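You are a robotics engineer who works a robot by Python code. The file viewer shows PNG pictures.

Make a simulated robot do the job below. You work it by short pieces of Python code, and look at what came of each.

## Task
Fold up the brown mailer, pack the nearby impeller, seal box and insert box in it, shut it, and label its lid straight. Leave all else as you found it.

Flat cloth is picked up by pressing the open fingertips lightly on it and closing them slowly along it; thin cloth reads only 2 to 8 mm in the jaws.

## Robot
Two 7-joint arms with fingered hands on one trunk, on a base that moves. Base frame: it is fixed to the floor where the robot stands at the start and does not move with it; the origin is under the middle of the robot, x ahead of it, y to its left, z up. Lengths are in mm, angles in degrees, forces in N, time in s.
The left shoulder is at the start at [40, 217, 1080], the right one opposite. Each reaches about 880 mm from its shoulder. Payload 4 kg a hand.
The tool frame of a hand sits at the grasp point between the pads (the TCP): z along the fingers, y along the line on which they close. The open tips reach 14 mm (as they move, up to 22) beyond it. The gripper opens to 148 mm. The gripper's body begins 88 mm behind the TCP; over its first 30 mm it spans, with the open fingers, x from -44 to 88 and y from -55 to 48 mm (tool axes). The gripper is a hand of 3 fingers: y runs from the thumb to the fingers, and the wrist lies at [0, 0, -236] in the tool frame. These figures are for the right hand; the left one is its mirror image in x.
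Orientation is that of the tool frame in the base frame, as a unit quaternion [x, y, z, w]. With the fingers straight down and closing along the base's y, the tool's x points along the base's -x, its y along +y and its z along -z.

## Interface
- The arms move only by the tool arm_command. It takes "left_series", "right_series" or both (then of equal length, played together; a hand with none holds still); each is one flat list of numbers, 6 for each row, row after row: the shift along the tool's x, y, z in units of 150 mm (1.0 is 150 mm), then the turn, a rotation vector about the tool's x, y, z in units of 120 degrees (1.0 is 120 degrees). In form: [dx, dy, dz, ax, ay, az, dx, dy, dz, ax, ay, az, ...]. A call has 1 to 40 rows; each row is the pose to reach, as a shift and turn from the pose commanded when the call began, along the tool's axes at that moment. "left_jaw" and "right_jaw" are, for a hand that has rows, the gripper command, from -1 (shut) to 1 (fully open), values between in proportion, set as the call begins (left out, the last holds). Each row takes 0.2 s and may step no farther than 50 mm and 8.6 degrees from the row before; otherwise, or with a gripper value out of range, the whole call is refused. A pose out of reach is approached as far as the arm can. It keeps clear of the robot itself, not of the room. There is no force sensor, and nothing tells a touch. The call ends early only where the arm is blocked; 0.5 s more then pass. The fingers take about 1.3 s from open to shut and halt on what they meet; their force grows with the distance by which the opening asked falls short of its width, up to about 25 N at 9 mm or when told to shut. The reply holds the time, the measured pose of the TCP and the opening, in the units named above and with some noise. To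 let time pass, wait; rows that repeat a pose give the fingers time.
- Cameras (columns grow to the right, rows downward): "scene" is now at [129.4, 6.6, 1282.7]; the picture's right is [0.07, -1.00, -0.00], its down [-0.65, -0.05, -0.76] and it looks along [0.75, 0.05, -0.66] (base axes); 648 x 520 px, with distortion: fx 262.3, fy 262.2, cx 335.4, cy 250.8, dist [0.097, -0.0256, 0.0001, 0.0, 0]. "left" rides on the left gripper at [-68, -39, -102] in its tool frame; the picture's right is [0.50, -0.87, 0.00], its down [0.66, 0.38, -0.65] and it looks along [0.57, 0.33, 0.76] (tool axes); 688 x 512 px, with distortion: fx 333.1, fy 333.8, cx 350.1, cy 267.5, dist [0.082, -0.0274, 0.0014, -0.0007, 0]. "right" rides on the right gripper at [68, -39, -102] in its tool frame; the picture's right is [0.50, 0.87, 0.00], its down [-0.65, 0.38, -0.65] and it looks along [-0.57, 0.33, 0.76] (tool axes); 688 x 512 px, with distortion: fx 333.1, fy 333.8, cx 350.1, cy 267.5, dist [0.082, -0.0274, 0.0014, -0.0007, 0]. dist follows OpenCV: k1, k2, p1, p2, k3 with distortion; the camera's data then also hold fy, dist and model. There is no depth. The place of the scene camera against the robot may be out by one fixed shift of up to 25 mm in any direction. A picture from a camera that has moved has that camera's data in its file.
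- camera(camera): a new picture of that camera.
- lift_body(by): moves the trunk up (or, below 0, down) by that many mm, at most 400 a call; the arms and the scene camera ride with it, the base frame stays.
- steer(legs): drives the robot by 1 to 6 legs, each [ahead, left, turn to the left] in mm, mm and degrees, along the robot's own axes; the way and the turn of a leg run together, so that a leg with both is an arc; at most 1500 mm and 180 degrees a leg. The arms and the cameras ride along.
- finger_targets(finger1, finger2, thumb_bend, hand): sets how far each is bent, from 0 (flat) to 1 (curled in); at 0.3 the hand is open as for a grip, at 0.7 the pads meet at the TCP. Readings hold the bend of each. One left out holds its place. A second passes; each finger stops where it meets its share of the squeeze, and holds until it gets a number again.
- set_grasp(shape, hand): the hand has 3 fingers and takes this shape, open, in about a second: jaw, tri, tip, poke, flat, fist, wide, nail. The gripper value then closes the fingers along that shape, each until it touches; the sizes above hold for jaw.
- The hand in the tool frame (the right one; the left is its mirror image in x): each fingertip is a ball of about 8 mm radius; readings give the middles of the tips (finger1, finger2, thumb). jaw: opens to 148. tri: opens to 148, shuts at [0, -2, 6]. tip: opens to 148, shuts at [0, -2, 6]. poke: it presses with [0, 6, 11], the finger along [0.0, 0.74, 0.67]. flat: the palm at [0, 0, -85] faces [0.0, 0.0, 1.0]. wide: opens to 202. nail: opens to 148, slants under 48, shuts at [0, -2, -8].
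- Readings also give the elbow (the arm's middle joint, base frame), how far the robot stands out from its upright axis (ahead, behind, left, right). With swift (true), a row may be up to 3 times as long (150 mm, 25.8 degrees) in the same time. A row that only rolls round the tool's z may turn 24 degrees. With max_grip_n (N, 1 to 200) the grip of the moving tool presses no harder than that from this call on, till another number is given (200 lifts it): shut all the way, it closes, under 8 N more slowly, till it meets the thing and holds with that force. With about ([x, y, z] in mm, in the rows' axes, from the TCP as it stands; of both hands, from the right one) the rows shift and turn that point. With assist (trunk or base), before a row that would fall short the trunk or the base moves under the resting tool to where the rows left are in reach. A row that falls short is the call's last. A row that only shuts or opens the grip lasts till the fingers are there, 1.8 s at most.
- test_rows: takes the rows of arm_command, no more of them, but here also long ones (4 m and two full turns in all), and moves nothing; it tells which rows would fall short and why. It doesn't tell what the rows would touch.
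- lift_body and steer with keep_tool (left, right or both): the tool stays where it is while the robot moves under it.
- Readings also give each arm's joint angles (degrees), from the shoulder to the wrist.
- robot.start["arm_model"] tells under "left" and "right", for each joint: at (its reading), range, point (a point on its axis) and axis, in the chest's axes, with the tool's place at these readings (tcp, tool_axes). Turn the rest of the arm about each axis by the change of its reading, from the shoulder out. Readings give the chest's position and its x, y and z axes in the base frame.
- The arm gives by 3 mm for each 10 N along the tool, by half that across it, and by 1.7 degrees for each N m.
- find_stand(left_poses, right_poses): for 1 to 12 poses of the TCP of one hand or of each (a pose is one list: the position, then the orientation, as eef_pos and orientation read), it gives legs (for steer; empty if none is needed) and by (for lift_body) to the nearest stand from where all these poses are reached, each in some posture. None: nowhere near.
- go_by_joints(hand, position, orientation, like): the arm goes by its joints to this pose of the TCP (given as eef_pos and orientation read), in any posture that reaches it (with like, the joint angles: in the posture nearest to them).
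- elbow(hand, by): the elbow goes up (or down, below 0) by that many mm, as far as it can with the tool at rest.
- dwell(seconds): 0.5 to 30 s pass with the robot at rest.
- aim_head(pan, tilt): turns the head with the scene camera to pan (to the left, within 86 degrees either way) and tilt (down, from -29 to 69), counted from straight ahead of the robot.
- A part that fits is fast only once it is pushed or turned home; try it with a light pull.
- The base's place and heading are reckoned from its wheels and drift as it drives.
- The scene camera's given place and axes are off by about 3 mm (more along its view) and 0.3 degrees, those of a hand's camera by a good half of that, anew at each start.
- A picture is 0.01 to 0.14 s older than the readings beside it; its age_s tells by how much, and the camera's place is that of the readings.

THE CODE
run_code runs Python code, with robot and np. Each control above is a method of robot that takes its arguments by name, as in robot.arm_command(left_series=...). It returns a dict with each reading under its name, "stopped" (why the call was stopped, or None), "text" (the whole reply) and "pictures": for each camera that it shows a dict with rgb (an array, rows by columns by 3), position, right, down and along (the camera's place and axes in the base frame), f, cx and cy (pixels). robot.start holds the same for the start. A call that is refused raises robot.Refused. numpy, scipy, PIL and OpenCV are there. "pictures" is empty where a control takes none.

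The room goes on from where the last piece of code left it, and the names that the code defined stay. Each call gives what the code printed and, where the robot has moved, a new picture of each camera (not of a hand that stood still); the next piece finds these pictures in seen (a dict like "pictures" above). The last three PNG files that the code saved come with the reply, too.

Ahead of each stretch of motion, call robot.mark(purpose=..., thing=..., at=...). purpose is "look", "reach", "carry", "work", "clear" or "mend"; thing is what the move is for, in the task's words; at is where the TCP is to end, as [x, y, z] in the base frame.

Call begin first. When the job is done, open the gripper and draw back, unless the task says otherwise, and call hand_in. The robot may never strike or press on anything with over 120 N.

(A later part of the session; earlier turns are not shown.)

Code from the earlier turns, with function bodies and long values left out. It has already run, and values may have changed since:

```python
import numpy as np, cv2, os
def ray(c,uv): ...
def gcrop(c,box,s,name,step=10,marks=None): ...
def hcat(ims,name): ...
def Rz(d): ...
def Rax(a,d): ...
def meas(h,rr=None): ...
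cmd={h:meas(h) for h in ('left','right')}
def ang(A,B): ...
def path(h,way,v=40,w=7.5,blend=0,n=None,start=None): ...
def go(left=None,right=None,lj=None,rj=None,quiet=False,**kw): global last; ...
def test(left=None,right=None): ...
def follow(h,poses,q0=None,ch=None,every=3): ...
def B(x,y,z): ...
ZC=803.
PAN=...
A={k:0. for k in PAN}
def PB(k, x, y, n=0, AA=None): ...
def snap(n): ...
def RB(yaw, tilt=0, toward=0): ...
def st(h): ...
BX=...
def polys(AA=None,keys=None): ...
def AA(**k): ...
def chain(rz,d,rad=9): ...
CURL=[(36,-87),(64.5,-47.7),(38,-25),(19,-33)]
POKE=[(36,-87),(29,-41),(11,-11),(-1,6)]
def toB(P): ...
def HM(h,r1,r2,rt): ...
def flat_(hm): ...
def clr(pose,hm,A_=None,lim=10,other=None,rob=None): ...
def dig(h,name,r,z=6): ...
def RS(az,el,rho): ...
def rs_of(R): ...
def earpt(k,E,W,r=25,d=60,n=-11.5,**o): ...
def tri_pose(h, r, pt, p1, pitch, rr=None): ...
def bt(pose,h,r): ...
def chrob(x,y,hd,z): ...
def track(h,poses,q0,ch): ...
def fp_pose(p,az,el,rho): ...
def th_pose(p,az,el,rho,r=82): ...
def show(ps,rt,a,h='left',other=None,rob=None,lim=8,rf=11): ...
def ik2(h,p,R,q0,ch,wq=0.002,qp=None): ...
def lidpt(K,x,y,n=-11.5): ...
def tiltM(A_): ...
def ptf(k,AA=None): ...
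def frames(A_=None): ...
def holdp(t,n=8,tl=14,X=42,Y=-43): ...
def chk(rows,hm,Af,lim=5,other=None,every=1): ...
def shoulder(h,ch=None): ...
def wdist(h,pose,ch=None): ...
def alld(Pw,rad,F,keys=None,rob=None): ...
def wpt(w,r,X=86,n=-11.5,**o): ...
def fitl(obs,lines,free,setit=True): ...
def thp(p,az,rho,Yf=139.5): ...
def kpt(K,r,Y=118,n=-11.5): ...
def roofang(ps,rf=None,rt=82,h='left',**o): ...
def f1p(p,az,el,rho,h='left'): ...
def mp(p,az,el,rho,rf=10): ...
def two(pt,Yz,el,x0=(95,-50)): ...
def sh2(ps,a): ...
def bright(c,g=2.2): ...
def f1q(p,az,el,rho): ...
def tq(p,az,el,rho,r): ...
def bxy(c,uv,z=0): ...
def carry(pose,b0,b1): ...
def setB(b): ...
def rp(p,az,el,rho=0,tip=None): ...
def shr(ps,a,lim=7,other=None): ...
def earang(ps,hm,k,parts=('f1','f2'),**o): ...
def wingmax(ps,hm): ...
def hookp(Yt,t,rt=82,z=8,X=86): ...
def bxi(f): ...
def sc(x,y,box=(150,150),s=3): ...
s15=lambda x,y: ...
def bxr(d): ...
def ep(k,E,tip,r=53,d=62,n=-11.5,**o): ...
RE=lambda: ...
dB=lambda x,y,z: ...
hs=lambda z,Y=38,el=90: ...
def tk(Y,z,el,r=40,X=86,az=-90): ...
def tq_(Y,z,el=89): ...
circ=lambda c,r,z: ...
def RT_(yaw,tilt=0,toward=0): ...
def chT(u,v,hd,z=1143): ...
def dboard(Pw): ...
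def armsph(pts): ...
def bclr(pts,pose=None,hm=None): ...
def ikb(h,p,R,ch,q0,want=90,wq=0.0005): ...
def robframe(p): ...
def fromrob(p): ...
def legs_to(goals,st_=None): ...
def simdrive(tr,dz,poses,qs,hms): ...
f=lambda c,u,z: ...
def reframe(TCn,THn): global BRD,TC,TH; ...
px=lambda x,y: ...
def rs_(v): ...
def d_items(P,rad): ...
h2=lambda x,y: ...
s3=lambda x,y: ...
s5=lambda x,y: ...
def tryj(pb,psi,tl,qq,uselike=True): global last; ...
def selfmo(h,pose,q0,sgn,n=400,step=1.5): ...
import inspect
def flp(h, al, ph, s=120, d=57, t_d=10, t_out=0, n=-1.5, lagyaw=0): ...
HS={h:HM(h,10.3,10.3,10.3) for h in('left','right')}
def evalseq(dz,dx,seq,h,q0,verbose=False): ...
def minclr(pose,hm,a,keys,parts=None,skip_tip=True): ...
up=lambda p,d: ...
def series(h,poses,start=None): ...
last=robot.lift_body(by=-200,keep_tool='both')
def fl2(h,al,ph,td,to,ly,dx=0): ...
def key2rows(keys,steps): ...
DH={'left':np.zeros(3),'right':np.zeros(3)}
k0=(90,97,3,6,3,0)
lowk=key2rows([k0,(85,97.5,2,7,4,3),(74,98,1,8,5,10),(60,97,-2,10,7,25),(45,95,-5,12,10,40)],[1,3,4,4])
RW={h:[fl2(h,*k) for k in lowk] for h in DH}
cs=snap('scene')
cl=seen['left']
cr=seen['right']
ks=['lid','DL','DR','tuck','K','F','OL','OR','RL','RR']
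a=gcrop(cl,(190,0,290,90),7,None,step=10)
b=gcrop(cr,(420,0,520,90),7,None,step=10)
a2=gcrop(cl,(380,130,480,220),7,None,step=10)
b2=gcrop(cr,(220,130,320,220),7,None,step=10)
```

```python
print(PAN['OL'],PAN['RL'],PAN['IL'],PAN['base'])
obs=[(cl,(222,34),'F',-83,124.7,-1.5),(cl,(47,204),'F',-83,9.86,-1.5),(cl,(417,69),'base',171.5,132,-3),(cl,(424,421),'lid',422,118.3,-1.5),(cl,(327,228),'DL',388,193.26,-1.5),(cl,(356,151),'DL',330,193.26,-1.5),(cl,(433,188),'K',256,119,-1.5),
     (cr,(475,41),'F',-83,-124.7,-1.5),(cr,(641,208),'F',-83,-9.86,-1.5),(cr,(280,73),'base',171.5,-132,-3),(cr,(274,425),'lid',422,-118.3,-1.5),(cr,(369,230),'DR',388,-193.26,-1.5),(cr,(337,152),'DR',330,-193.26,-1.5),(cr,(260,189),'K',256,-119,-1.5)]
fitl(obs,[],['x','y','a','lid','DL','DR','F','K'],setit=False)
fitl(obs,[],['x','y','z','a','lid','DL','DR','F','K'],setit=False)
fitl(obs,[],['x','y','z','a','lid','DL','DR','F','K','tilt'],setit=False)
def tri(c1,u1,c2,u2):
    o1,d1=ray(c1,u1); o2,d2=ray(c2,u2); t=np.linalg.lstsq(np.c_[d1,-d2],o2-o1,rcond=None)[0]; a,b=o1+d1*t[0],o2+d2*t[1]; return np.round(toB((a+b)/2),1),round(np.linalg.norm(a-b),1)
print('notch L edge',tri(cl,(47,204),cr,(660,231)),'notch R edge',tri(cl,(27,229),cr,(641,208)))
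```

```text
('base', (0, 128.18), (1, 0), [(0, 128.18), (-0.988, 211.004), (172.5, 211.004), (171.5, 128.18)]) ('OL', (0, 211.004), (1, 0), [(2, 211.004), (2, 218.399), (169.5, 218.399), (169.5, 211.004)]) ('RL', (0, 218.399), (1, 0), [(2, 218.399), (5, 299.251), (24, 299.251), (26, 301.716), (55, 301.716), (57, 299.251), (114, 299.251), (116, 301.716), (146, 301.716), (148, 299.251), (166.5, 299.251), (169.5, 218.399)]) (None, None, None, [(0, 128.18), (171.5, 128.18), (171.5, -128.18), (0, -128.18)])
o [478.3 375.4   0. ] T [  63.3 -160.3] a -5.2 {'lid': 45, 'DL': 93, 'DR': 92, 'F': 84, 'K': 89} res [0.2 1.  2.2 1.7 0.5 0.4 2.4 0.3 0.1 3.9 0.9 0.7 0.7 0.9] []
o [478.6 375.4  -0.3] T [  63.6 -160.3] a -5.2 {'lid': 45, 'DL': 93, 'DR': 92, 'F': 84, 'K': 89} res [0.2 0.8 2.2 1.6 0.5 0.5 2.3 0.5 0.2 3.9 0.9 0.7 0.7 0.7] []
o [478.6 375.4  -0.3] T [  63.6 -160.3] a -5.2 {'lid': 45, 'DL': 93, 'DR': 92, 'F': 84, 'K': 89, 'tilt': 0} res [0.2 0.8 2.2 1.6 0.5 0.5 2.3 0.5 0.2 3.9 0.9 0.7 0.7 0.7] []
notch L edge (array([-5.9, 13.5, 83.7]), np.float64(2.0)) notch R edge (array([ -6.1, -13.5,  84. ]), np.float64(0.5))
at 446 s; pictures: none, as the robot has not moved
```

```python
fitl(obs,[],['x','y','a','lid','DL','DR','F','K'])
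H2=np.array([175.,84.5]); LL=166.; TL=80.; RF=8.5; WT=np.array([-8.0,83.0])
def uu(a): a=np.radians(a); return np.array([-np.cos(a),np.sin(a)])
def nn(a): a=np.radians(a); return np.array([np.sin(a),np.cos(a)])   # outer normal
def fpos(al,de,d,H=H2): return H+LL*uu(al)+d*uu(al-de)+(RF+3)*nn(al-de)
def sim2(pth,al0=48,kt=0.3,kl=0.41,ret=0.45,fr=0.17,mu=0.8,muw=0.4,kf=2.0,H=H2,W=WT,off=(0,0),every=None,sub=1.0):
    al,de=al0,0.; almin=45.; demax=0.; s_f=None; s_w=None; af=al0; log=[]; Fmax=0
    P=[np.array(pth[0],float)]
    idx=[0]
    for a,b in zip(pth[:-1],pth[1:]):
        n=max(1,int(np.linalg.norm(np.array(b)-a)/sub)); P+=[np.array(a)+(np.array(b)-np.array(a))*(i+1)/n for i in range(n)]; idx.append(len(P)-1)
    def forces(al,de,f,s_f,s_w,af):
        C=H+LL*uu(al); t=uu(al-de); n=nn(al-de); Ma=0; Md=0; info={}
        def add(Fv,Pt):
            nonlocal Ma,Md
            Ma+=Fv@np.array([ (Pt-H)[1],-(Pt-H)[0]])/1000; Md-=Fv@np.array([(Pt-C)[1],-(Pt-C)[0]])/1000
        d=(f-C)@t; g=(f-C)@n-3-RF; sf=None; sw=None; N=0; Nw=0
        if g<0 and g>-15 and d<TL+3:
            N=-kf*g; s0=d if s_f is None else s_f; Ft=np.clip(kf*(d-s0),-mu*N,mu*N); sf=d-Ft/kf; add(-N*n+Ft*t,C+d*t+3*n)
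        dw=(W-C)@t; gw=(W-C)@n
        if 0<gw<5 and 0<dw<TL:
            Nw=10*gw; s0=dw if s_w is None else s_w; Ft=np.clip(10*(dw-s0),-muw*Nw,muw*Nw); sw=dw-Ft/10; add(Nw*n+Ft*t,C+dw*t)
        al_rest=89-ret*(89-min(almin,al)); Mf=np.clip(0.2*(af-al),-fr,fr)
        Ma+=kl*np.radians(al_rest-al)+Mf-0.04; Md-=kt/(1-0.36)*np.radians(de-0.36*max(demax,de))
        return Ma,Md,sf,sw,al+Mf/0.2,(d,N,dw,Nw)
    for i,f in enumerate(P):
        f=f+off
        for it in range(400):
            Ma,Md,*r=forces(al,de,f,s_f,s_w,af)
            if abs(Ma)<2e-3 and abs(Md)<1e-3: break
            e=1e-3; a1=forces(al+e,de,f,s_f,s_w,af); a2=forces(al,de+e,f,s_f,s_w,af)
            J=np.array([[a1[0]-Ma,a2[0]-Ma],[a1[1]-Md,a2[1]-Md]])/e
            lam=0.05 if it<20 else (1.0 if it<100 else 8.0)
            dx=np.linalg.solve(lam*np.eye(2)-J,[Ma,Md]); 
            if dx@[Ma,Md]<0: dx=np.array([Ma,Md])/8
            dx*=min(1,0.15/np.abs(dx).max()); al+=dx[0]; de+=dx[1]
        Ma,Md,s_f,s_w,af,inf=forces(al,de,f,s_f,s_w,af); almin=min(almin,al); demax=max(demax,de); Fmax=max(Fmax,inf[1])
        if i in idx: tip=H+LL*uu(al)+TL*uu(al-de); log.append((al,de,inf[0],inf[1],inf[3],tip[0],tip[1],Fmax))
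    return np.array(log)
keys=[(50,0,62),(25,10,62),(8,28,62),(6,42,62),(10,58,62),(18,70,61),(27,82,59),(32,94,57),(33,104,55),(22,100,55)]
pth=[fpos(*k) for k in keys]; print(np.round(pth,1).tolist())
import time as _t; t0=_t.time()
np.set_printoptions(linewidth=150,suppress=True,precision=1)
print('al de d N Nw tipx tipz Fmax'); print(sim2(pth)); print(_t.time()-t0)
```

```text
o [478.3 375.4   0. ] T [  63.3 -160.3] a -5.2 {'lid': 45, 'DL': 93, 'DR': 92, 'F': 84, 'K': 89} res [0.2 1.  2.2 1.7 0.5 0.4 2.4 0.3 0.1 3.9 0.9 0.7 0.7 0.9] []
[[37.3, 266.6], [-32.4, 181.8], [-51.6, 97.2], [-47.0, 74.7], [-38.5, 74.9], [-29.5, 94.8], [-16.2, 118.1], [-2.7, 127.5], [7.0, 126.7], [-1.6, 95.3]]
al de d N Nw tipx tipz Fmax
[[ 48.5   0.   61.6   0.    0.   12.1 268.8   0. ]
 [ 27.5  18.4  62.6   1.4   0.  -51.2 173.9   1.9]
 [  8.1  27.5  62.3   2.    0.  -64.8  81.4   3. ]
 [  5.3  38.2  61.2   3.4   0.  -57.4  56.3   3.4]
 [  5.8  44.   54.3   4.5   0.  -53.   51.7   4.5]
 [  5.8  29.5  38.6   3.1   0.  -63.4  69.    4.5]
 [  9.2  17.8  25.9   0.6   0.  -68.   99.    4.5]
 [ 11.5  16.8  14.1   0.6   0.  -67.3 110.3   4.5]
 [ 11.   16.2   4.1   1.4   0.  -67.6 109.    4.5]
 [  1.2  17.9   8.1   3.    0.9 -67.6  65.    4.5]]
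1.0260746479034424
at 446 s; pictures: none, as the robot has not moved
```

```python
def samples(n,seed=0,**fix):
    g=np.random.default_rng(seed); U=lambda a,b:g.uniform(a,b,n)
    S=dict(kt=U(0.2,0.45),kl=U(0.3,0.5),ret=U(0.36,0.55),fr=U(0.08,0.35),mu=U(0.7,0.95),muw=U(0.25,0.55),kf=U(1.2,3),ox=U(-3,3),oz=U(-3,3),pre=U(3,9),al0=U(45,55))
    for k,v in fix.items(): S[k]=np.full(n,v) if np.isscalar(v) else U(*v)
    return S
def simv(pth,S,H=H2,W0=-8.,W1=2.,spm=40,st0=None):
    n=len(S['kt']); al=S['al0'].copy(); de=np.zeros(n); w=np.full(n,W0); almin=np.full(n,45.); demax=np.zeros(n); af=al.copy()
    sf=np.full(n,np.nan); sw=np.full(n,np.nan); log=[]; Fmax=np.zeros(n); kf=S['kf']; r=np.pi/180
    if st0: al[:]=st0['al']; de[:]=st0['de']; almin[:]=st0['almin']; demax[:]=st0['demax']; af=al.copy()
    for a,b in zip(pth[:-1],pth[1:]):
        a=np.array(a); b=np.array(b); m=int(np.linalg.norm(b-a)*spm)+150
        for i in range(m):
            f=a+(b-a)*min(1,(i+1)/(m-149)); fx=f[0]+S['ox']; fz=f[1]+S['oz']
            ca,sa=np.cos(al*r),np.sin(al*r); cb,sb_=np.cos((al-de)*r),np.sin((al-de)*r)
            Cx=H[0]-LL*ca; Cz=H[1]+LL*sa
            d=-(fx-Cx)*cb+(fz-Cz)*sb_; g=(fx-Cx)*sb_+(fz-Cz)*cb-3-RF
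            N=np.where((g<0)&(g>-25)&(d<TL+2),-kf*g,0); s0=np.where(np.isnan(sf),d,sf); Ft=np.clip(kf*(d-s0),-S['mu']*N,S['mu']*N); sf=np.where(N>0,d-Ft/kf,np.nan)
            dw=-(w-Cx)*cb+(83-Cz)*sb_; gw=(w-Cx)*sb_+(83-Cz)*cb
            Nw=np.where((gw>0)&(gw<12)&(dw>0)&(dw<TL),6*gw,0); s0=np.where(np.isnan(sw),dw,sw); Tw=np.clip(4*(dw-s0),-S['muw']*Nw,S['muw']*Nw); sw=np.where(Nw>0,dw-Tw/4,np.nan)
            Fn=Nw-N; Ftt=Ft+Tw   # on tuck, along n and t
            Mf=np.clip(0.2*(af-al),-S['fr'],S['fr']); af=al+Mf/0.2
            cd,sd=np.cos(de*r),np.sin(de*r)
            Mc=S['kt']/0.64*r*(de-0.36*demax)+np.maximum(de-113,0)*0.2
            Mb=(Nw*dw-N*d+3*Ft)/1000+Mc       # on tuck elevation
            Ml=LL*(Fn*cd-Ftt*sd)/1000-Mc+S['kl']*r*(89-S['ret']*(89-almin)-al)+Mf-0.04+np.maximum(-2-al,0)*0.5
            be=al-de+Mb*0.7; al=al+Ml*0.14; de=al-be
            w=np.clip(w+0.04*(-(Nw*sb_-Tw*cb)-S['pre']),W0,W1)
            almin=np.minimum(almin,al); demax=np.maximum(demax,de); Fmax=np.maximum(Fmax,N)
        log.append(np.stack([al,de,d,N,Nw,w,Cx-TL*cb,Cz+TL*sb_,Fmax],1))
    return np.array(log)
def rep(pth,L):
    print('finger | al | de | d | N | Nw | wall | tipx | tipz   (5,50,95%)')
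    for p,l in zip(pth[1:],L):
        q=np.percentile(l,[5,50,95],axis=0); print(np.round(p).astype(int).tolist(),' | '.join('%d %d %d'%tuple(np.round(q[:,j])) for j in range(8)))
pth=[fpos(50,0,68),fpos(25,10,68),fpos(8,28,68),(-48,62),(-38,58),(-28,60),(-22,70),(-18,84),(-14,100),(-6,112),(6,114)]
t0=_t.time(); S=samples(100); L=simv(pth,S,spm=25); rep(pth,L); print(_t.time()-t0)
```

```text
finger | al | de | d | N | Nw | wall | tipx | tipz   (5,50,95%)
[-38, 183] 26 28 31 | 13 20 29 | 66 69 73 | 1 2 2 | 0 0 0 | -8 -8 -8 | -52 -51 -47 | 171 175 178
[-57, 95] 5 8 11 | 17 29 36 | 64 68 73 | 1 2 3 | 0 0 0 | -8 -8 -8 | -69 -64 -61 | 79 82 85
[-48, 62] 3 5 7 | 38 45 51 | 63 67 73 | 3 4 7 | 0 1 10 | -8 -8 -7 | -57 -51 -47 | 44 47 51
[-38, 58] 4 6 9 | 50 57 62 | 60 65 71 | 4 7 9 | 0 4 8 | -8 -8 -5 | -46 -41 -37 | 38 42 46
[-28, 60] 6 9 11 | 59 68 73 | 55 64 68 | 6 9 11 | 3 5 8 | -8 -7 -4 | -39 -31 -26 | 37 42 46
[-22, 70] 6 13 15 | 57 76 80 | 44 63 69 | 6 9 13 | 0 3 7 | -8 -8 -6 | -40 -24 -19 | 40 51 57
[-18, 84] 5 18 20 | 43 82 85 | 29 63 69 | 5 8 10 | 0 0 3 | -8 -8 -8 | -53 -19 -14 | 48 65 71
[-14, 100] 5 24 26 | 28 85 90 | 21 64 69 | 2 7 10 | 0 0 0 | -8 -8 -8 | -64 -16 -10 | 65 81 87
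[-6, 112] 7 29 31 | 22 91 96 | 13 64 69 | 0 7 11 | 0 0 0 | -8 -8 -8 | -67 -7 -2 | 80 94 99
[6, 114] 7 32 34 | 22 102 106 | 1 64 70 | 1 8 12 | 0 0 0 | -8 -8 -8 | -67 7 12 | 81 97 102
1.8439700603485107
at 446 s; pictures: none, as the robot has not moved
```

```python
S=samples(300,1)
for name,pth in {
 'a':[fpos(50,0,68),fpos(25,10,68),fpos(8,28,68),(-46,62),(-34,56),(-22,56),(-16,62),(-13,74),(-11,88),(-7,104),(1,116),(10,117)],
 'b':[fpos(50,0,68),fpos(25,10,68),fpos(8,28,68),(-46,62),(-32,55),(-18,55),(-11,62),(-8,74),(-6,88),(-3,104),(3,116),(10,117)],
 'c':[fpos(50,0,62),fpos(25,10,62),fpos(8,28,62),(-41,68),(-28,60),(-16,60),(-10,66),(-7,78),(-5,92),(-2,108),(3,120),(10,123)]}.items():
    L=simv(pth,S,spm=25); print(name,'fail',np.mean(L[-1][:,1]<95),'Fmax',np.percentile(L[-1][:,8],[50,95])); rep(pth,L)
```

```text
a fail 0.006666666666666667 Fmax [14.3 43.2]
finger | al | de | d | N | Nw | wall | tipx | tipz   (5,50,95%)
[-38, 183] 26 29 32 | 12 21 31 | 66 70 74 | 1 2 2 | 0 0 0 | -8 -8 -8 | -53 -50 -46 | 171 174 177
[-57, 95] 4 9 12 | 16 30 40 | 64 69 75 | 1 2 3 | 0 0 0 | -8 -8 -8 | -69 -64 -58 | 79 82 85
[-46, 62] 3 6 9 | 39 49 56 | 62 68 74 | 3 4 7 | 0 0 10 | -8 -8 -6 | -56 -48 -43 | 44 47 52
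[-34, 56] 4 7 10 | 55 63 68 | 59 67 73 | 4 7 9 | 0 5 8 | -8 -7 -3 | -42 -35 -30 | 35 41 47
[-22, 56] 7 10 12 | 68 75 80 | 56 66 72 | 6 9 12 | 3 6 8 | -5 -3 -1 | -29 -22 -18 | 32 40 47
[-16, 62] 10 13 15 | 75 82 86 | 56 66 71 | 7 10 13 | 3 5 8 | -5 -2 0 | -23 -15 -11 | 38 46 53
[-13, 74] 14 17 19 | 78 85 89 | 56 66 71 | 8 12 15 | 3 5 8 | -8 -4 -1 | -21 -13 -8 | 50 59 65
[-11, 88] 19 22 24 | 84 88 91 | 56 66 72 | 8 11 15 | 0 3 7 | -8 -8 -4 | -16 -11 -8 | 64 73 79
[-7, 104] 24 27 30 | 88 93 96 | 57 67 72 | 5 8 11 | 0 0 0 | -8 -8 -8 | -12 -6 -1 | 81 89 95
[1, 116] 30 32 35 | 94 98 101 | 57 67 72 | 5 8 12 | 0 0 0 | -8 -8 -8 | -4 2 7 | 93 101 107
[10, 117] 32 34 37 | 102 106 109 | 58 67 72 | 5 9 13 | 0 0 0 | -8 -8 -8 | 7 12 17 | 95 103 109
b fail 0.0 Fmax [15.6 43.2]
finger | al | de | d | N | Nw | wall | tipx | tipz   (5,50,95%)
[-38, 183] 26 29 32 | 12 21 31 | 66 70 74 | 1 2 2 | 0 0 0 | -8 -8 -8 | -53 -50 -46 | 171 174 177
[-57, 95] 4 9 12 | 16 30 40 | 64 69 75 | 1 2 3 | 0 0 0 | -8 -8 -8 | -69 -64 -58 | 79 82 85
[-46, 62] 3 6 9 | 39 49 56 | 62 68 74 | 3 4 7 | 0 0 10 | -8 -8 -6 | -56 -48 -43 | 44 47 52
[-32, 55] 4 8 10 | 57 65 70 | 58 67 73 | 5 8 10 | 3 6 9 | -8 -6 -2 | -40 -33 -28 | 33 40 46
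[-18, 55] 7 10 13 | 73 79 83 | 56 66 72 | 7 9 12 | 3 5 8 | -3 -1 1 | -24 -17 -13 | 31 39 46
[-11, 62] 11 13 16 | 80 87 90 | 57 66 71 | 8 11 14 | 3 6 9 | -2 1 2 | -16 -9 -6 | 39 47 53
[-8, 74] 15 18 20 | 84 90 94 | 57 66 71 | 8 12 16 | 3 6 8 | -5 0 2 | -15 -7 -3 | 51 59 66
[-6, 88] 20 22 25 | 86 92 96 | 57 66 71 | 9 13 17 | 3 5 8 | -8 -4 1 | -13 -7 -2 | 65 73 80
[-3, 104] 25 28 31 | 91 96 100 | 58 67 72 | 5 8 14 | 0 0 2 | -8 -8 -8 | -8 -1 3 | 82 89 95
[3, 116] 30 33 35 | 96 100 103 | 58 67 72 | 5 8 12 | 0 0 0 | -8 -8 -8 | -1 4 9 | 94 101 107
[10, 117] 32 34 37 | 102 106 109 | 59 67 72 | 6 9 13 | 0 0 0 | -8 -8 -8 | 7 13 17 | 95 103 109
c fail 0.0033333333333333335 Fmax [16.5 42.2]
finger | al | de | d | N | Nw | wall | tipx | tipz   (5,50,95%)
[-32, 182] 25 28 31 | 11 20 30 | 60 63 67 | 1 2 2 | 0 0 0 | -8 -8 -8 | -53 -51 -47 | 170 173 177
[-52, 97] 4 8 11 | 15 28 38 | 58 63 67 | 1 2 3 | 0 0 0 | -8 -8 -8 | -69 -65 -60 | 79 82 85
[-41, 68] 3 6 9 | 36 49 56 | 54 61 67 | 3 5 8 | 0 0 9 | -8 -8 -7 | -58 -49 -44 | 45 49 54
[-28, 60] 4 8 10 | 55 65 70 | 51 60 66 | 6 9 11 | 3 6 9 | -8 -6 -2 | -41 -33 -28 | 33 39 45
[-16, 60] 7 10 12 | 70 78 83 | 50 59 65 | 7 10 13 | 3 5 8 | -3 -1 1 | -26 -18 -13 | 31 38 45
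[-10, 66] 10 12 15 | 77 85 89 | 50 59 65 | 8 12 15 | 3 6 8 | -3 0 2 | -19 -11 -7 | 37 44 51
[-7, 78] 14 17 19 | 81 88 92 | 50 59 65 | 9 13 18 | 3 6 8 | -6 -1 2 | -18 -9 -4 | 49 57 63
[-5, 92] 19 21 24 | 84 90 94 | 50 59 65 | 10 14 19 | 2 5 8 | -8 -5 0 | -15 -9 -3 | 64 71 77
[-2, 108] 25 27 30 | 89 94 98 | 51 60 66 | 5 9 16 | 0 0 3 | -8 -8 -8 | -10 -3 1 | 80 87 93
[3, 120] 29 32 34 | 92 98 101 | 52 61 66 | 6 9 13 | 0 0 0 | -8 -8 -8 | -6 1 6 | 92 99 105
[10, 123] 31 34 36 | 99 103 107 | 52 61 66 | 6 9 14 | 0 0 0 | -8 -8 -8 | 3 9 14 | 95 103 109
at 446 s; pictures: none, as the robot has not moved
```

```python
print('POKE',POKE); print('CURL',CURL); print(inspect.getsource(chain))
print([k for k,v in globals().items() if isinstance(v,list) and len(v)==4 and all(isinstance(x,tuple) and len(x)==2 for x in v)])
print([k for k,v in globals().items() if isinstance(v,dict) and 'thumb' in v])
print(toB(shoulder('left')),toB(shoulder('right')), toB(fromrob([226,0,last['chest position'][2]-111])))
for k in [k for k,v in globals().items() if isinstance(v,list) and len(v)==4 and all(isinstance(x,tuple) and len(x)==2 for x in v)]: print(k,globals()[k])
```

```text
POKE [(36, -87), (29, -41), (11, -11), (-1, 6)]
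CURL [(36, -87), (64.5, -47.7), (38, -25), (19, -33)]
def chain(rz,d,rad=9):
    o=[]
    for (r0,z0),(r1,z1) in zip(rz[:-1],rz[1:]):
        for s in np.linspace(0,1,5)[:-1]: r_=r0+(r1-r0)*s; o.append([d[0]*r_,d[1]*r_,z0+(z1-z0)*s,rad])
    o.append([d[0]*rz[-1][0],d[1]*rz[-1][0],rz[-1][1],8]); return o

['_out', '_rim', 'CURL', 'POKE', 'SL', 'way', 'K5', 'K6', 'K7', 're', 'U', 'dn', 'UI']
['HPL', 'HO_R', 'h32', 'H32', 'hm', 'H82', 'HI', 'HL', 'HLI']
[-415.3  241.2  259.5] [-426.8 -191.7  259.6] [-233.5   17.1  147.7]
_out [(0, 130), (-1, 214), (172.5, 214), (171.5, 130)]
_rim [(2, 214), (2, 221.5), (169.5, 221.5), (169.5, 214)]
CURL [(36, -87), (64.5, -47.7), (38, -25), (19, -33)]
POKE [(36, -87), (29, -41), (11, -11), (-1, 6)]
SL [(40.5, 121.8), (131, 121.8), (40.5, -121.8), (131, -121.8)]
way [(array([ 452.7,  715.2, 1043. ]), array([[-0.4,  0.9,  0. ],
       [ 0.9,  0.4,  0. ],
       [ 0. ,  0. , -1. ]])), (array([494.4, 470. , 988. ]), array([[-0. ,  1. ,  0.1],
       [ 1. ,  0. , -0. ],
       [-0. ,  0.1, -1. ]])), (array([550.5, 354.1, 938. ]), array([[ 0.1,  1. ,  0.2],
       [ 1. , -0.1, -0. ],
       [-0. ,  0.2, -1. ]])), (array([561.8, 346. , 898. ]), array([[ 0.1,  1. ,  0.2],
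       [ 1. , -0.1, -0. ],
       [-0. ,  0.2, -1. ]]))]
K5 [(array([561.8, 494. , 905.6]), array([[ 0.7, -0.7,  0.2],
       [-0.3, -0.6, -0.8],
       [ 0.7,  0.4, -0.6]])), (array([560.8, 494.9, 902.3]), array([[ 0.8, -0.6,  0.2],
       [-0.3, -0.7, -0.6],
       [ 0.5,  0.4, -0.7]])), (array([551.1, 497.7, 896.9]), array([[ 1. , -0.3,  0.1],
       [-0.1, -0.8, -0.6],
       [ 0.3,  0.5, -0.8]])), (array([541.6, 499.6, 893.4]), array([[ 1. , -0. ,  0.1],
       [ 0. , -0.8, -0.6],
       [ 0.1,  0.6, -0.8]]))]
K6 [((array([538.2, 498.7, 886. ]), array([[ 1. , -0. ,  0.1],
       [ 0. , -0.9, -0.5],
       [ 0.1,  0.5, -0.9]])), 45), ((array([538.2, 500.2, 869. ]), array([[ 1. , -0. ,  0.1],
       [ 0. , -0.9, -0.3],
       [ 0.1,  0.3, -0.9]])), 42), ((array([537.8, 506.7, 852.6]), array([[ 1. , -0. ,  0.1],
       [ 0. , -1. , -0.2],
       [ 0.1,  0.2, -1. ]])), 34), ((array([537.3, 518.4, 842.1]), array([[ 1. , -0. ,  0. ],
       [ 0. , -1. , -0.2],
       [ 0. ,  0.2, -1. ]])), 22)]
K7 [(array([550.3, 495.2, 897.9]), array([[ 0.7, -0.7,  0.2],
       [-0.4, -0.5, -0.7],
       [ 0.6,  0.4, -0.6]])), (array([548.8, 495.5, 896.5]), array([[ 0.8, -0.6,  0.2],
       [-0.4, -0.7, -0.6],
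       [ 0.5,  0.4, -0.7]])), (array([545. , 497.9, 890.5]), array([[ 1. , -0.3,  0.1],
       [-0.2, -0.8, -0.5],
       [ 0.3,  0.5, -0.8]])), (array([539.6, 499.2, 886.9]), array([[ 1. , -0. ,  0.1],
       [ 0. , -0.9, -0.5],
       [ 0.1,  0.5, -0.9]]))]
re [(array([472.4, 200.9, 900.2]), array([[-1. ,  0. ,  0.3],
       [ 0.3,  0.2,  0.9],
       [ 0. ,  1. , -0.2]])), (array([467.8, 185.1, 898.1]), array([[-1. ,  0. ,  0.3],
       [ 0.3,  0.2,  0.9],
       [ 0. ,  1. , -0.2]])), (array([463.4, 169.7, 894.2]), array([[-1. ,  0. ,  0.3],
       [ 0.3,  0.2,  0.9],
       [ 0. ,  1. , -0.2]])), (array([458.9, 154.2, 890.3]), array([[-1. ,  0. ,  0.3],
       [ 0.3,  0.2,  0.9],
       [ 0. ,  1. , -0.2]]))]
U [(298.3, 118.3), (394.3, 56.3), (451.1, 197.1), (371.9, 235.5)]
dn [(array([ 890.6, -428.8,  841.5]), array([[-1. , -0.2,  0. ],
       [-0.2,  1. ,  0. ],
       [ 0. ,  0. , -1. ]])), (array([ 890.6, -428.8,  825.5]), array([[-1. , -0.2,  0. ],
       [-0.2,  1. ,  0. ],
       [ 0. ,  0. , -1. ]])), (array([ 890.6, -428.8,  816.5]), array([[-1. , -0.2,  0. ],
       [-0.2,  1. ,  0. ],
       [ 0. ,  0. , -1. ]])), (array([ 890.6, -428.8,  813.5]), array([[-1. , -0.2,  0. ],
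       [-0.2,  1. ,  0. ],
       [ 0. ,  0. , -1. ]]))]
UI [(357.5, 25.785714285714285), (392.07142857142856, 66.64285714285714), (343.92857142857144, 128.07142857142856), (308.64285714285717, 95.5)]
at 446 s; pictures: none, as the robot has not moved
```

```python
src=inspect.getsource(simv)
src=src.replace("def simv(pth,S,","def simt(pth,S,zs=76,").replace("log=[];","log=[]; th=np.zeros(n);")
src=src.replace("fz=f[1]+S['oz']\n","fz=f[1]+S['oz']; ux,uz=fx-175,fz-zs; ct,s_t=np.cos(th*r),np.sin(th*r); fx=175+ux*ct-uz*s_t; fz=zs+ux*s_t+uz*ct\n")
src=src.replace("            almin=np.minimum","            Fx=-N*sb_-Ft*cb; Fz=-N*cb+Ft*sb_; Mt=(Fx*(fz-zs)-Fz*(fx-175))/1000-S['Mw']; th=np.maximum(th+0.1*Mt,0)\n            almin=np.minimum").replace("Cz+TL*sb_,Fmax]","Cz+TL*sb_,th,Fmax]")
exec(src)
def rep(pth,L):
    print('finger | al | de | d | N | Nw | wall | tipx | tipz | tipping  (5,50,95%)')
    for p,l in zip(pth[1:],L):
        q=np.percentile(l,[5,50,95],axis=0); print(np.round(p).astype(int).tolist(),' | '.join('%d %d %d'%tuple(np.round(q[:,j])) for j in range(9)))
S=samples(300,1,Mw=(0.15,0.3),al0=(45,50))
pc=[fpos(52,0,62),fpos(25,10,62),fpos(8,28,62),(-41,68),(-28,60),(-16,60),(-10,66),(-7,78),(-5,92),(-2,108),(3,120),(11,123),(11,108),(10,93),(-8,94),(-25,96)]
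for zs in(66,78):
    L=simt(pc,S,zs=zs,spm=25); print(zs,'fail',np.mean(L[10][:,1]<95),'inside at end',np.mean((L[12][:,6]>-6)&(L[12][:,7]<80))); rep(pc[:14],L)
```

```text
66 fail 0.8133333333333334 inside at end 0.98
finger | al | de | d | N | Nw | wall | tipx | tipz | tipping  (5,50,95%)
[-32, 182] 25 28 31 | 11 19 29 | 60 63 67 | 1 2 2 | 0 0 0 | -8 -8 -8 | -53 -51 -48 | 170 174 177 | 0 0 0
[-52, 97] 4 8 11 | 15 28 37 | 58 63 67 | 1 2 3 | 0 0 0 | -8 -8 -8 | -69 -65 -60 | 79 82 85 | 0 0 0
[-41, 68] 3 6 9 | 36 49 55 | 54 61 67 | 3 5 8 | 0 0 9 | -8 -8 -7 | -58 -49 -44 | 45 49 53 | 0 0 0
[-28, 60] 4 8 10 | 55 65 70 | 51 60 66 | 6 9 11 | 3 6 9 | -8 -6 -2 | -41 -33 -28 | 33 39 45 | 0 0 0
[-16, 60] 6 9 12 | 70 78 83 | 50 59 65 | 7 10 13 | 3 6 8 | -3 -1 1 | -26 -18 -13 | 30 37 44 | 0 0 1
[-10, 66] 7 11 14 | 77 84 88 | 50 59 65 | 8 12 16 | 3 7 14 | -2 2 2 | -18 -10 -7 | 29 39 48 | 0 2 3
[-7, 78] 7 11 17 | 80 87 90 | 50 59 65 | 10 14 18 | 4 9 19 | -3 2 2 | -15 -8 -5 | 29 39 58 | 0 6 7
[-5, 92] 8 11 21 | 82 87 91 | 50 59 65 | 10 14 19 | 3 9 20 | -8 2 2 | -14 -8 -4 | 29 40 70 | 0 10 12
[-2, 108] 8 11 27 | 82 87 94 | 50 59 65 | 8 14 19 | 0 9 20 | -8 2 2 | -14 -7 -4 | 29 40 85 | 0 15 17
[3, 120] 8 11 31 | 84 88 97 | 50 59 65 | 7 15 21 | 0 12 23 | -8 2 2 | -11 -6 0 | 28 39 96 | 1 19 21
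[11, 123] 8 12 33 | 87 92 104 | 50 59 65 | 8 22 28 | 0 23 35 | -8 2 2 | -6 -1 9 | 28 39 99 | 1 22 23
[11, 108] 8 12 30 | 89 94 107 | 51 59 65 | 8 27 33 | 0 30 44 | -8 2 2 | -3 2 13 | 27 39 90 | 0 17 19
[10, 93] 8 12 25 | 90 95 107 | 51 59 65 | 8 29 35 | 0 33 48 | -8 2 2 | -2 3 14 | 27 39 77 | 0 12 14
78 fail 0.29333333333333333 inside at end 0.9533333333333334
finger | al | de | d | N | Nw | wall | tipx | tipz | tipping  (5,50,95%)
[-32, 182] 25 28 31 | 11 19 29 | 60 63 67 | 1 2 2 | 0 0 0 | -8 -8 -8 | -53 -51 -48 | 170 174 177 | 0 0 0
[-52, 97] 4 8 11 | 15 28 37 | 58 63 67 | 1 2 3 | 0 0 0 | -8 -8 -8 | -69 -65 -60 | 79 82 85 | 0 0 0
[-41, 68] 3 6 9 | 36 49 55 | 54 61 67 | 3 5 8 | 0 0 9 | -8 -8 -7 | -58 -49 -44 | 45 49 53 | 0 0 0
[-28, 60] 4 8 10 | 55 65 70 | 51 60 66 | 6 9 11 | 3 6 9 | -8 -6 -2 | -41 -33 -28 | 33 39 45 | 0 0 0
[-16, 60] 7 10 12 | 70 78 83 | 50 59 65 | 7 10 13 | 3 5 8 | -3 -1 1 | -26 -18 -13 | 31 38 45 | 0 0 0
[-10, 66] 9 12 14 | 77 85 88 | 50 59 65 | 8 12 16 | 3 6 11 | -3 1 2 | -19 -11 -7 | 35 42 50 | 0 0 2
[-7, 78] 10 15 18 | 81 88 91 | 50 59 65 | 9 14 18 | 3 7 18 | -6 1 2 | -18 -8 -4 | 35 50 61 | 0 1 6
[-5, 92] 10 18 23 | 84 89 93 | 50 59 64 | 10 15 20 | 3 6 20 | -8 -1 2 | -15 -7 -3 | 35 61 74 | 0 3 11
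[-2, 108] 10 22 29 | 86 91 96 | 50 59 65 | 6 14 21 | 0 4 22 | -8 -4 2 | -12 -5 -1 | 35 71 90 | 0 5 16
[3, 120] 10 24 33 | 88 94 99 | 51 59 65 | 6 13 25 | 0 3 27 | -8 -7 2 | -8 -2 3 | 35 80 102 | 0 7 20
[11, 123] 10 26 35 | 91 99 106 | 52 59 65 | 7 16 33 | 0 6 40 | -8 -3 2 | -3 4 13 | 34 81 105 | 0 8 23
[11, 108] 10 26 31 | 93 100 109 | 52 60 66 | 7 21 37 | 0 7 47 | -8 1 2 | -1 7 16 | 34 80 93 | 0 3 18
[10, 93] 10 22 26 | 93 100 109 | 53 60 66 | 7 22 39 | 0 10 50 | -8 2 2 | 0 8 17 | 34 68 80 | 0 0 13
at 446 s; pictures: none, as the robot has not moved
```

```python
S=samples(300,2,Mw=(0.2,0.42),al0=(45,50),fr=(0.12,0.38),ret=(0.36,0.48),ox=(-2.5,2.5),oz=(-2.5,2.5))
def mk(d0,xs):
    zs_=[d0*-0.85+113,d0*-0.85+115,d0*-0.85+124,d0*-0.85+138,d0*-0.85+155,d0*-0.85+170]
    return [fpos(52,0,d0),fpos(25,10,d0),fpos(8,28,d0),fpos(6,48,d0)]+[(x,z) for x,z in zip(xs,zs_)]+[(11,d0*-0.85+175)]
for d0 in (62,):
  for xs in ([-28,-22,-18,-15,-11,-3],[-26,-19,-15,-12,-8,0],[-28,-16,-15,-15,-11,-3],[-30,-25,-21,-18,-13,-5],[-24,-16,-11,-9,-6,1]):
    p_=mk(d0,xs); L=simt(p_,S,zs=81,spm=20); e=L[-1]
    print(d0,xs,'ok %.2f'%np.mean((e[:,1]>95)&(e[:,7]>85)),'slip %.2f'%np.mean(e[:,1]<80),'tip %.2f'%np.mean((e[:,1]>=80)&(e[:,7]<=85)))
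```

```text
62 [-28, -22, -18, -15, -11, -3] ok 0.87 slip 0.04 tip 0.09
62 [-26, -19, -15, -12, -8, 0] ok 0.87 slip 0.02 tip 0.11
62 [-28, -16, -15, -15, -11, -3] ok 0.88 slip 0.02 tip 0.10
62 [-30, -25, -21, -18, -13, -5] ok 0.80 slip 0.12 tip 0.07
62 [-24, -16, -11, -9, -6, 1] ok 0.82 slip 0.01 tip 0.17
at 446 s; pictures: none, as the robot has not moved
```

```python
def wd_rows(h):
    sy=1 if h=='left' else -1; p,R=cmd[h]; al=46
    es=dB(-np.cos(np.radians(al)),0,np.sin(np.radians(al))); ed=dB(-np.sin(np.radians(al)),0,-np.cos(np.radians(al))); ey=dB(0,sy,0)
    psi=(165 if h=='left' else 15)
    R2=Rax(Rz(BX['a'])@[0,1,0],4)@R
    R3=RB(150 if h=='left' else 8,30,130 if h=='left' else -140)
    return [(p+3*ey+14*es+6*ed,R),(p+4*ey+28*es+11*ed,R),(p+14*ey+38*es+12*ed,R2),(p+42*ey+42*es+10*ed,R2)]+path(h,[(p+95*ey+50*es+dB(15,0,10),R3)],start=(p+42*ey+42*es+10*ed,R2),v=30)
W_={h:wd_rows(h) for h in('left','right')}
print([len(v) for v in W_.values()],[np.round(toB(v[-1][0])) for v in W_.values()])
t=test(left=W_['left'],right=W_['right'])
for h in W_:
    follow(h,W_[h],every=2)
    for al in (46,58):
        print(h,al); chk(W_[h],HM(h,17,17,17),AA(lid=180-A['K']-al,DL=90,DR=90),lim=5)
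```

```text
[8, 7] [array([ 24., 210., 177.]), array([  25., -208.,  177.])]
every row is in reach
left fingertips at the last pose, as now bent (base frame): [[514.0, 578.0, 972.0], [521.0, 573.0, 977.0], [525.0, 586.0, 972.0]]
right fingertips at the last pose, as now bent (base frame): [[479.0, 171.0, 974.0], [487.0, 171.0, 978.0], [485.0, 159.0, 972.0]]
0 [518.3 489.9 940.2] q [  86.   39.  -74.  136. -161.  114.  137.] e 0 0 elb [ 412.  823. 1052.] wr [ 372.  553. 1114.]
2 [498.3 502.8 953.3] q [  89.   40.  -70.  137. -154.  116.  136.] e 0 0 elb [ 407.  831. 1065.] wr [ 364.  565. 1137.]
4 [504.9 543.6 963.2] q [  86.   49.  -64.  134. -141.  109.  125.] e 0 0 elb [ 375.  880. 1059.] wr [ 386.  617. 1153.]
6 [515.6 569.2 974.6] q [  86.   54.  -61.  124. -125.  103.  105.] e 0 0 elb [ 354.  904. 1061.] wr [ 430.  660. 1175.]
7 [520.9 582.1 980.2] q [  87.   55.  -61.  119. -119.  103.   93.] e 0 0 elb [ 349.  909. 1065.] wr [ 454.  679. 1184.]
left 46
  0 thumb12-DL 4, f112-DL 4, f211-DL 3
left 58
  0 f211-DL 3
0 [498.5 256.7 940.2] q [  98.   47.  -88.  135. -148.   92.  144.] e 0 0 elb [ 275.  -51. 1102.] wr [ 344.  219. 1114.]
2 [476.6 247.7 953.3] q [ 101.   49.  -86.  136. -140.   93.  142.] e 0 0 elb [ 263.  -60. 1114.] wr [ 334.  209. 1137.]
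4 [476.6 201.8 965.1] q [ 101.   57.  -84.  130. -127.   88.  131.] e 0 0 elb [ 220.  -90. 1111.] wr [ 349.  154. 1157.]
6 [484.5 165.6 980.2] q [ 103.   60.  -82.  117. -111.   89.  114.] e 0 0 elb [ 203.  -99. 1113.] wr [ 388.   98. 1184.]
right 46
  0 thumb12-DR 2, f112-DR 4, f211-DR 5
right 58
  0 f211-DR 5
at 446 s; pictures: scene
```

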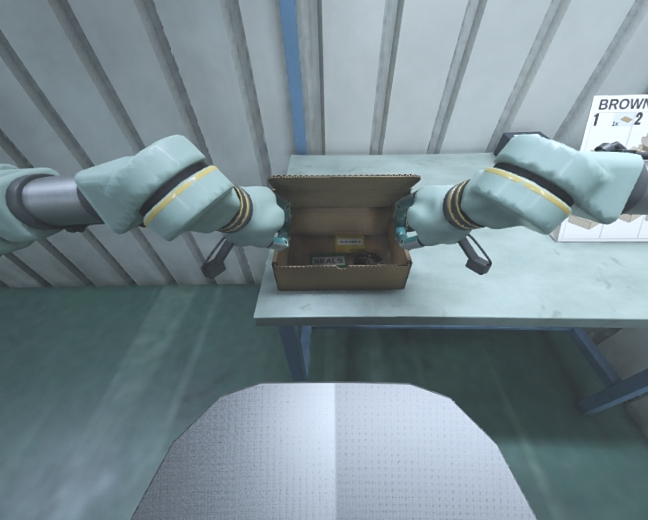

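```python
robot.mark(purpose='work',thing='mailer lid',at=cmd['left'][0].tolist())
last=robot.dwell(seconds=1.5)
robot.mark(purpose='clear',thing="mailer lid's dust flaps",at=W_['left'][-1][0].tolist())
go(left=[cmd['left']],right=[cmd['right']],lj=-0.72,rj=-0.72)
print(last['left_fingertips'],last['right_fingertips'])
cs=snap('scene'); gcrop(cs,(230,110,460,320),4.5,'/tmp/a.png',step=10,marks=polys(A,['lid','DL','DR','tuck','F']))
```

```text
left pos [530.8 484.8 933.3] err [-1.2 -0.9 -1. ] rot err 0.4 w 20.9 q [  85.6   38.4  -74.1  135.2 -162.5  112.8  137. ] elb [ 414.6  819.7 1044.8]
    tips [[520.7, 476.7, 918.8], [543.0, 472.1, 940.5], [539.9, 500.5, 926.4]] bend [0.65, 0.65, 0.64]
right pos [508.7 258.8 932. ] err [-4.1  0.3 -2.3] rot err 0.3 w 20.9 q [  97.1   45.9  -88.4  134.4 -149.2   91.   145. ] elb [ 280.1  -49.7 1097.9]
    tips [[499.5, 268.4, 919.2], [522.2, 269.4, 939.0], [514.7, 242.7, 926.0]] bend [0.65, 0.65, 0.64]
clock 449.5 stopped None chest [27.1, 442.0, 1060.9]
[[-15.9, 9.1, 6.5], [15.5, 9.4, 5.8], [-0.3, -18.3, 6.5]] [[15.2, 9.2, 5.0], [-14.9, 9.6, 5.4], [-0.2, -17.3, 5.8]]
at 450 s; pictures: scene, right, left, a.png
```

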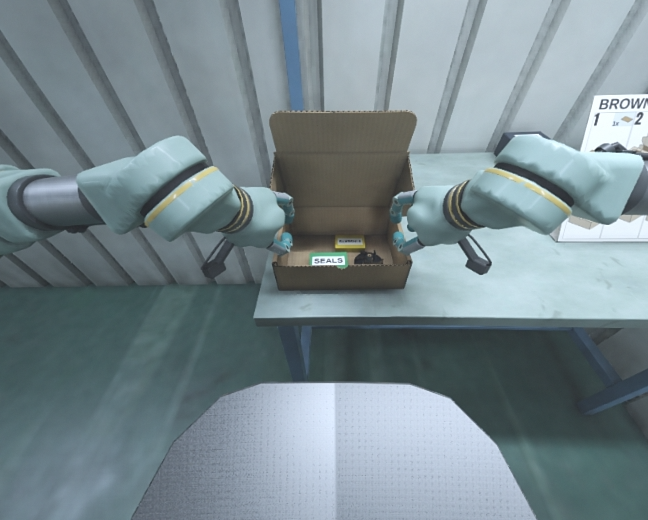

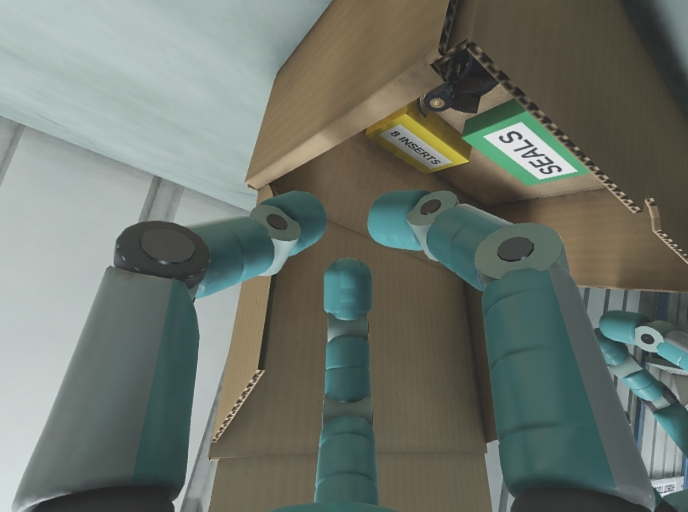

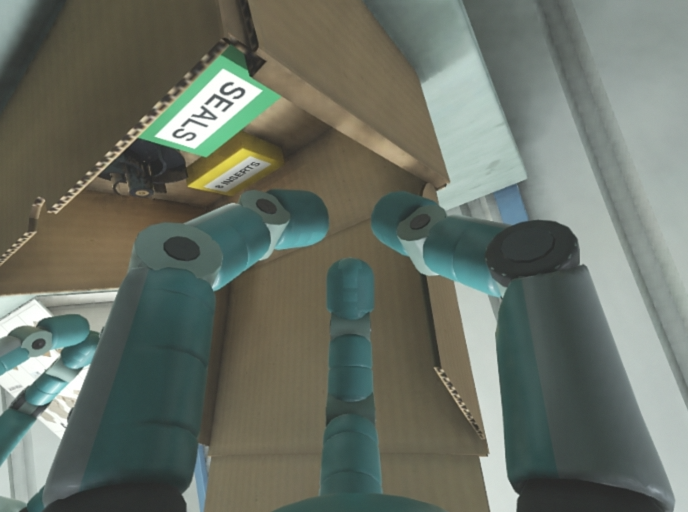

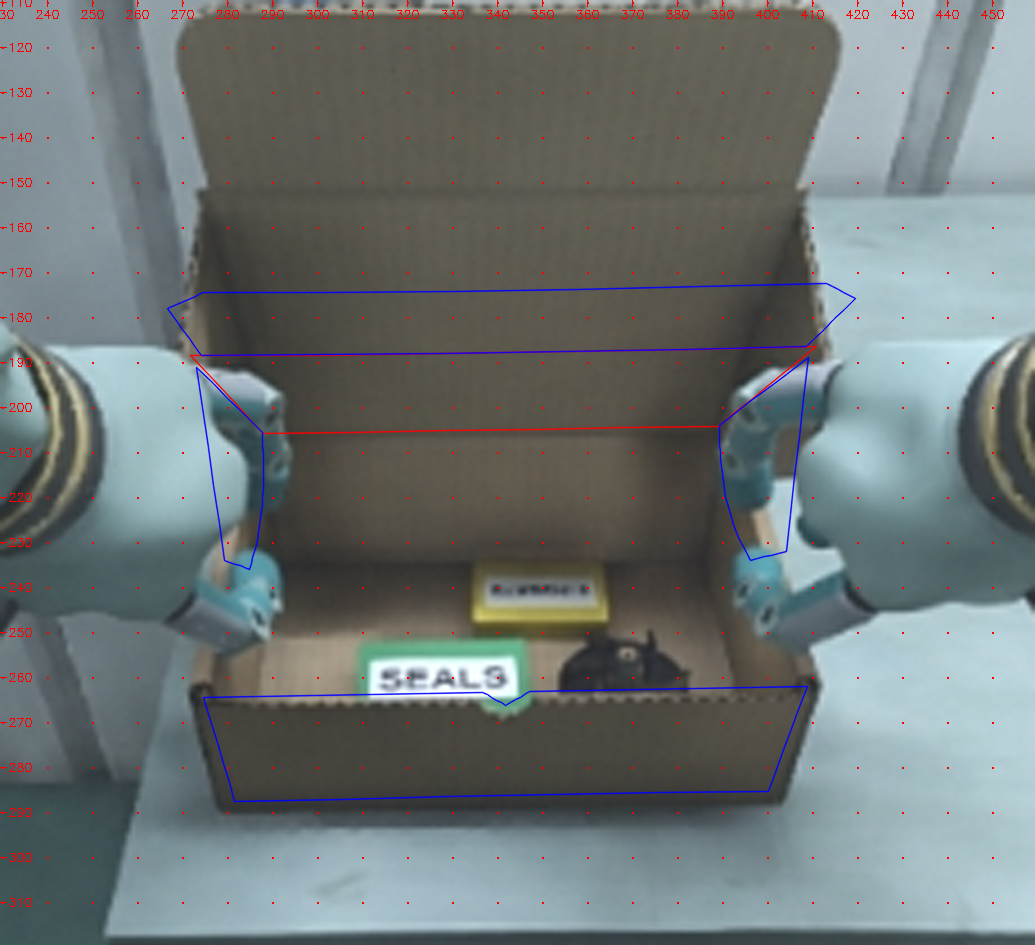

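```python
cl=snap('left'); cr=snap('right')
a=gcrop(cl,(390,150,500,480),4,None,step=10); b=gcrop(cr,(195,150,305,480),4,None,step=10); hcat([a,b],'/tmp/a.png')
a=gcrop(cl,(400,160,460,220),10,None,step=10); b=gcrop(cr,(235,160,295,220),10,None,step=10); hcat([a,b],'/tmp/b.png')
print(robot.camera(camera='scene')['clock'])
```

```text
Traceback (most recent call last):
  File "code268", line 4, in <module>
    print(robot.camera(camera='scene')['clock'])
          ~~~~~~~~~~~~~~~~~~~~~~~~~~~~^^^^^^^^^
KeyError: 'clock'
at 450 s; pictures: a.png, b.png
```

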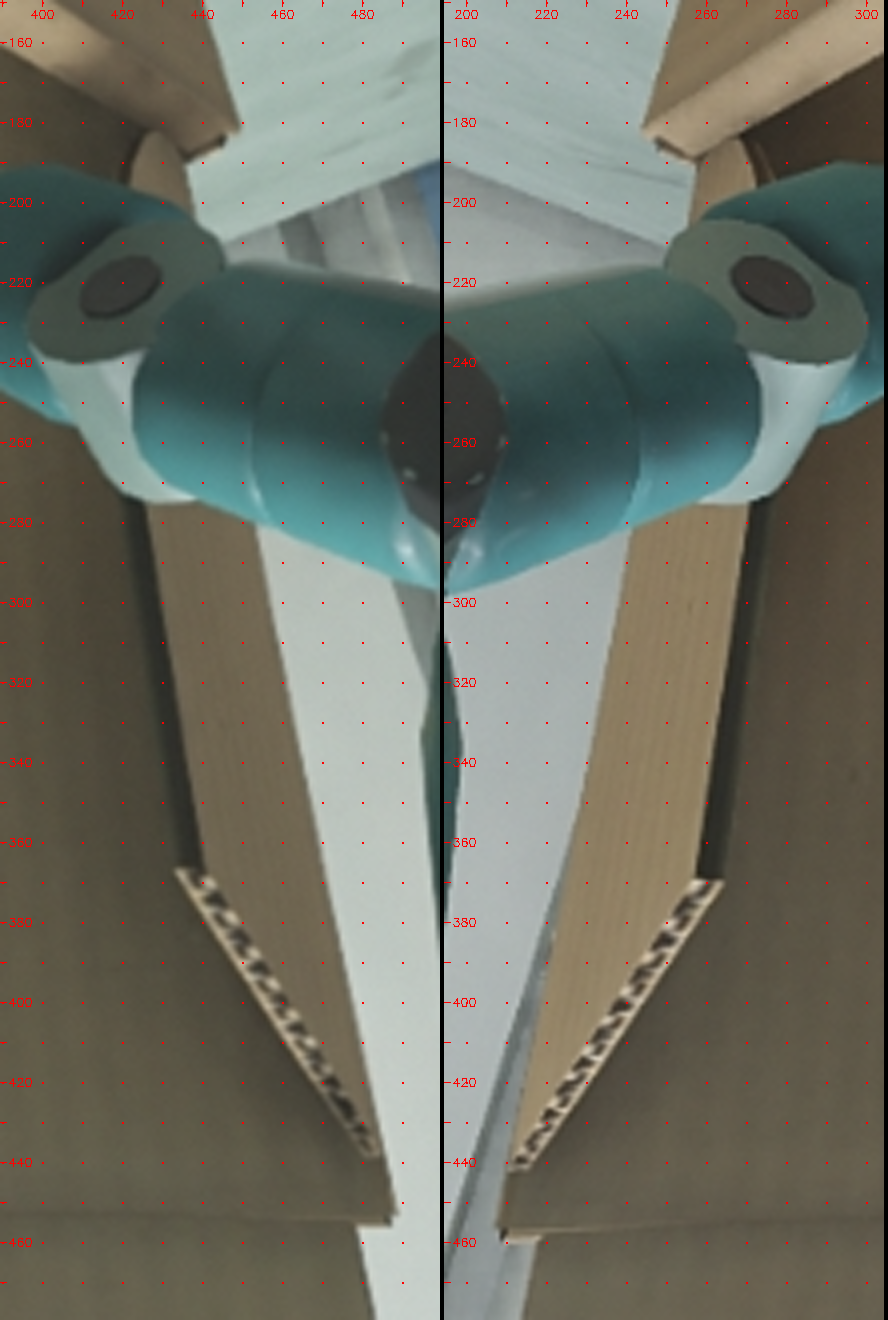

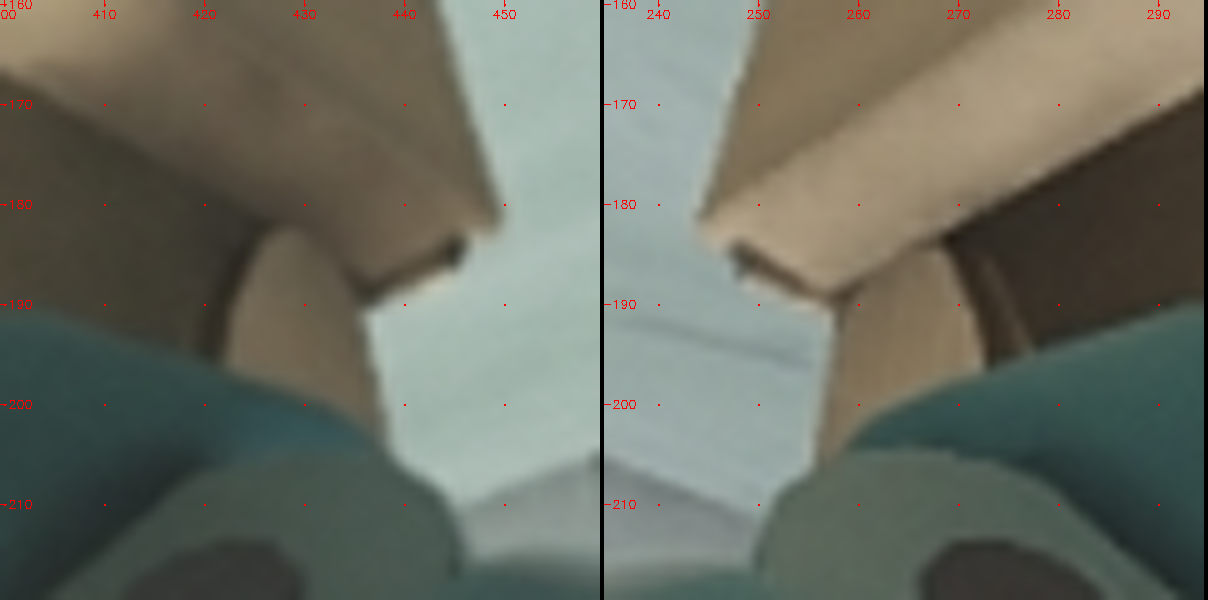

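```python
A['lid']=20
obs=[(cl,(223,37),'F',-83,124.7,-1.5),(cl,(48,208),'F',-83,9.86,-1.5),(cl,(487,454),'lid',422,118.3,-1.5),(cl,(437,367),'DL',388,193.26,-1.5),(cl,(436,189.5),'K',256,119,-1.5),
     (cr,(472,44),'F',-83,-124.7,-1.5),(cr,(640,210),'F',-83,-9.86,-1.5),(cr,(209.5,458),'lid',422,-118.3,-1.5),(cr,(261,369.5),'DR',388,-193.26,-1.5),(cr,(257.5,189.5),'K',256,-119,-1.5)]
fitl(obs,[],['x','y','a','lid','DL','DR','K'])
print('alpha',180-A['K']-A['lid'])
ks=['lid','DL','DR','tuck','K','RL','RR']
a=gcrop(cl,(400,160,460,220),10,None,step=10,marks=polys(A,ks)); b=gcrop(cr,(235,160,295,220),10,None,step=10,marks=polys(A,ks)); hcat([a,b],'/tmp/b.png')
for k,sy in(('DL',1),('DR',-1)):
    print(k,[np.round(PB(k,x,sy*y,-3)-[0,0,ZC],1).tolist() for x,y in PAN['DL'][3][:4]])
cs=snap('scene'); gcrop(cs,(230,90,460,300),4.5,'/tmp/a.png',step=10,marks=polys(A,['lid','DL','DR','tuck','F']))
```

```text
o [477.5 375.1   0. ] T [  62.6 -160.6] a -5.5 {'lid': 22, 'DL': 83, 'DR': 83, 'K': 89} res [0.2 1.3 2.8 0.1 2.3 0.7 0.9 2.4 0.4 2.2] []
alpha 68.77230978508481
DL [[172.8, 121.3, 86.5], [154.9, 123.4, 83.8], [129.4, 126.0, 90.0], [102.8, 128.3, 104.4]]
DR [[172.8, -121.3, 86.5], [154.9, -123.4, 83.8], [129.4, -126.1, 90.0], [102.9, -128.4, 104.4]]
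at 450 s; pictures: b.png, a.png
```

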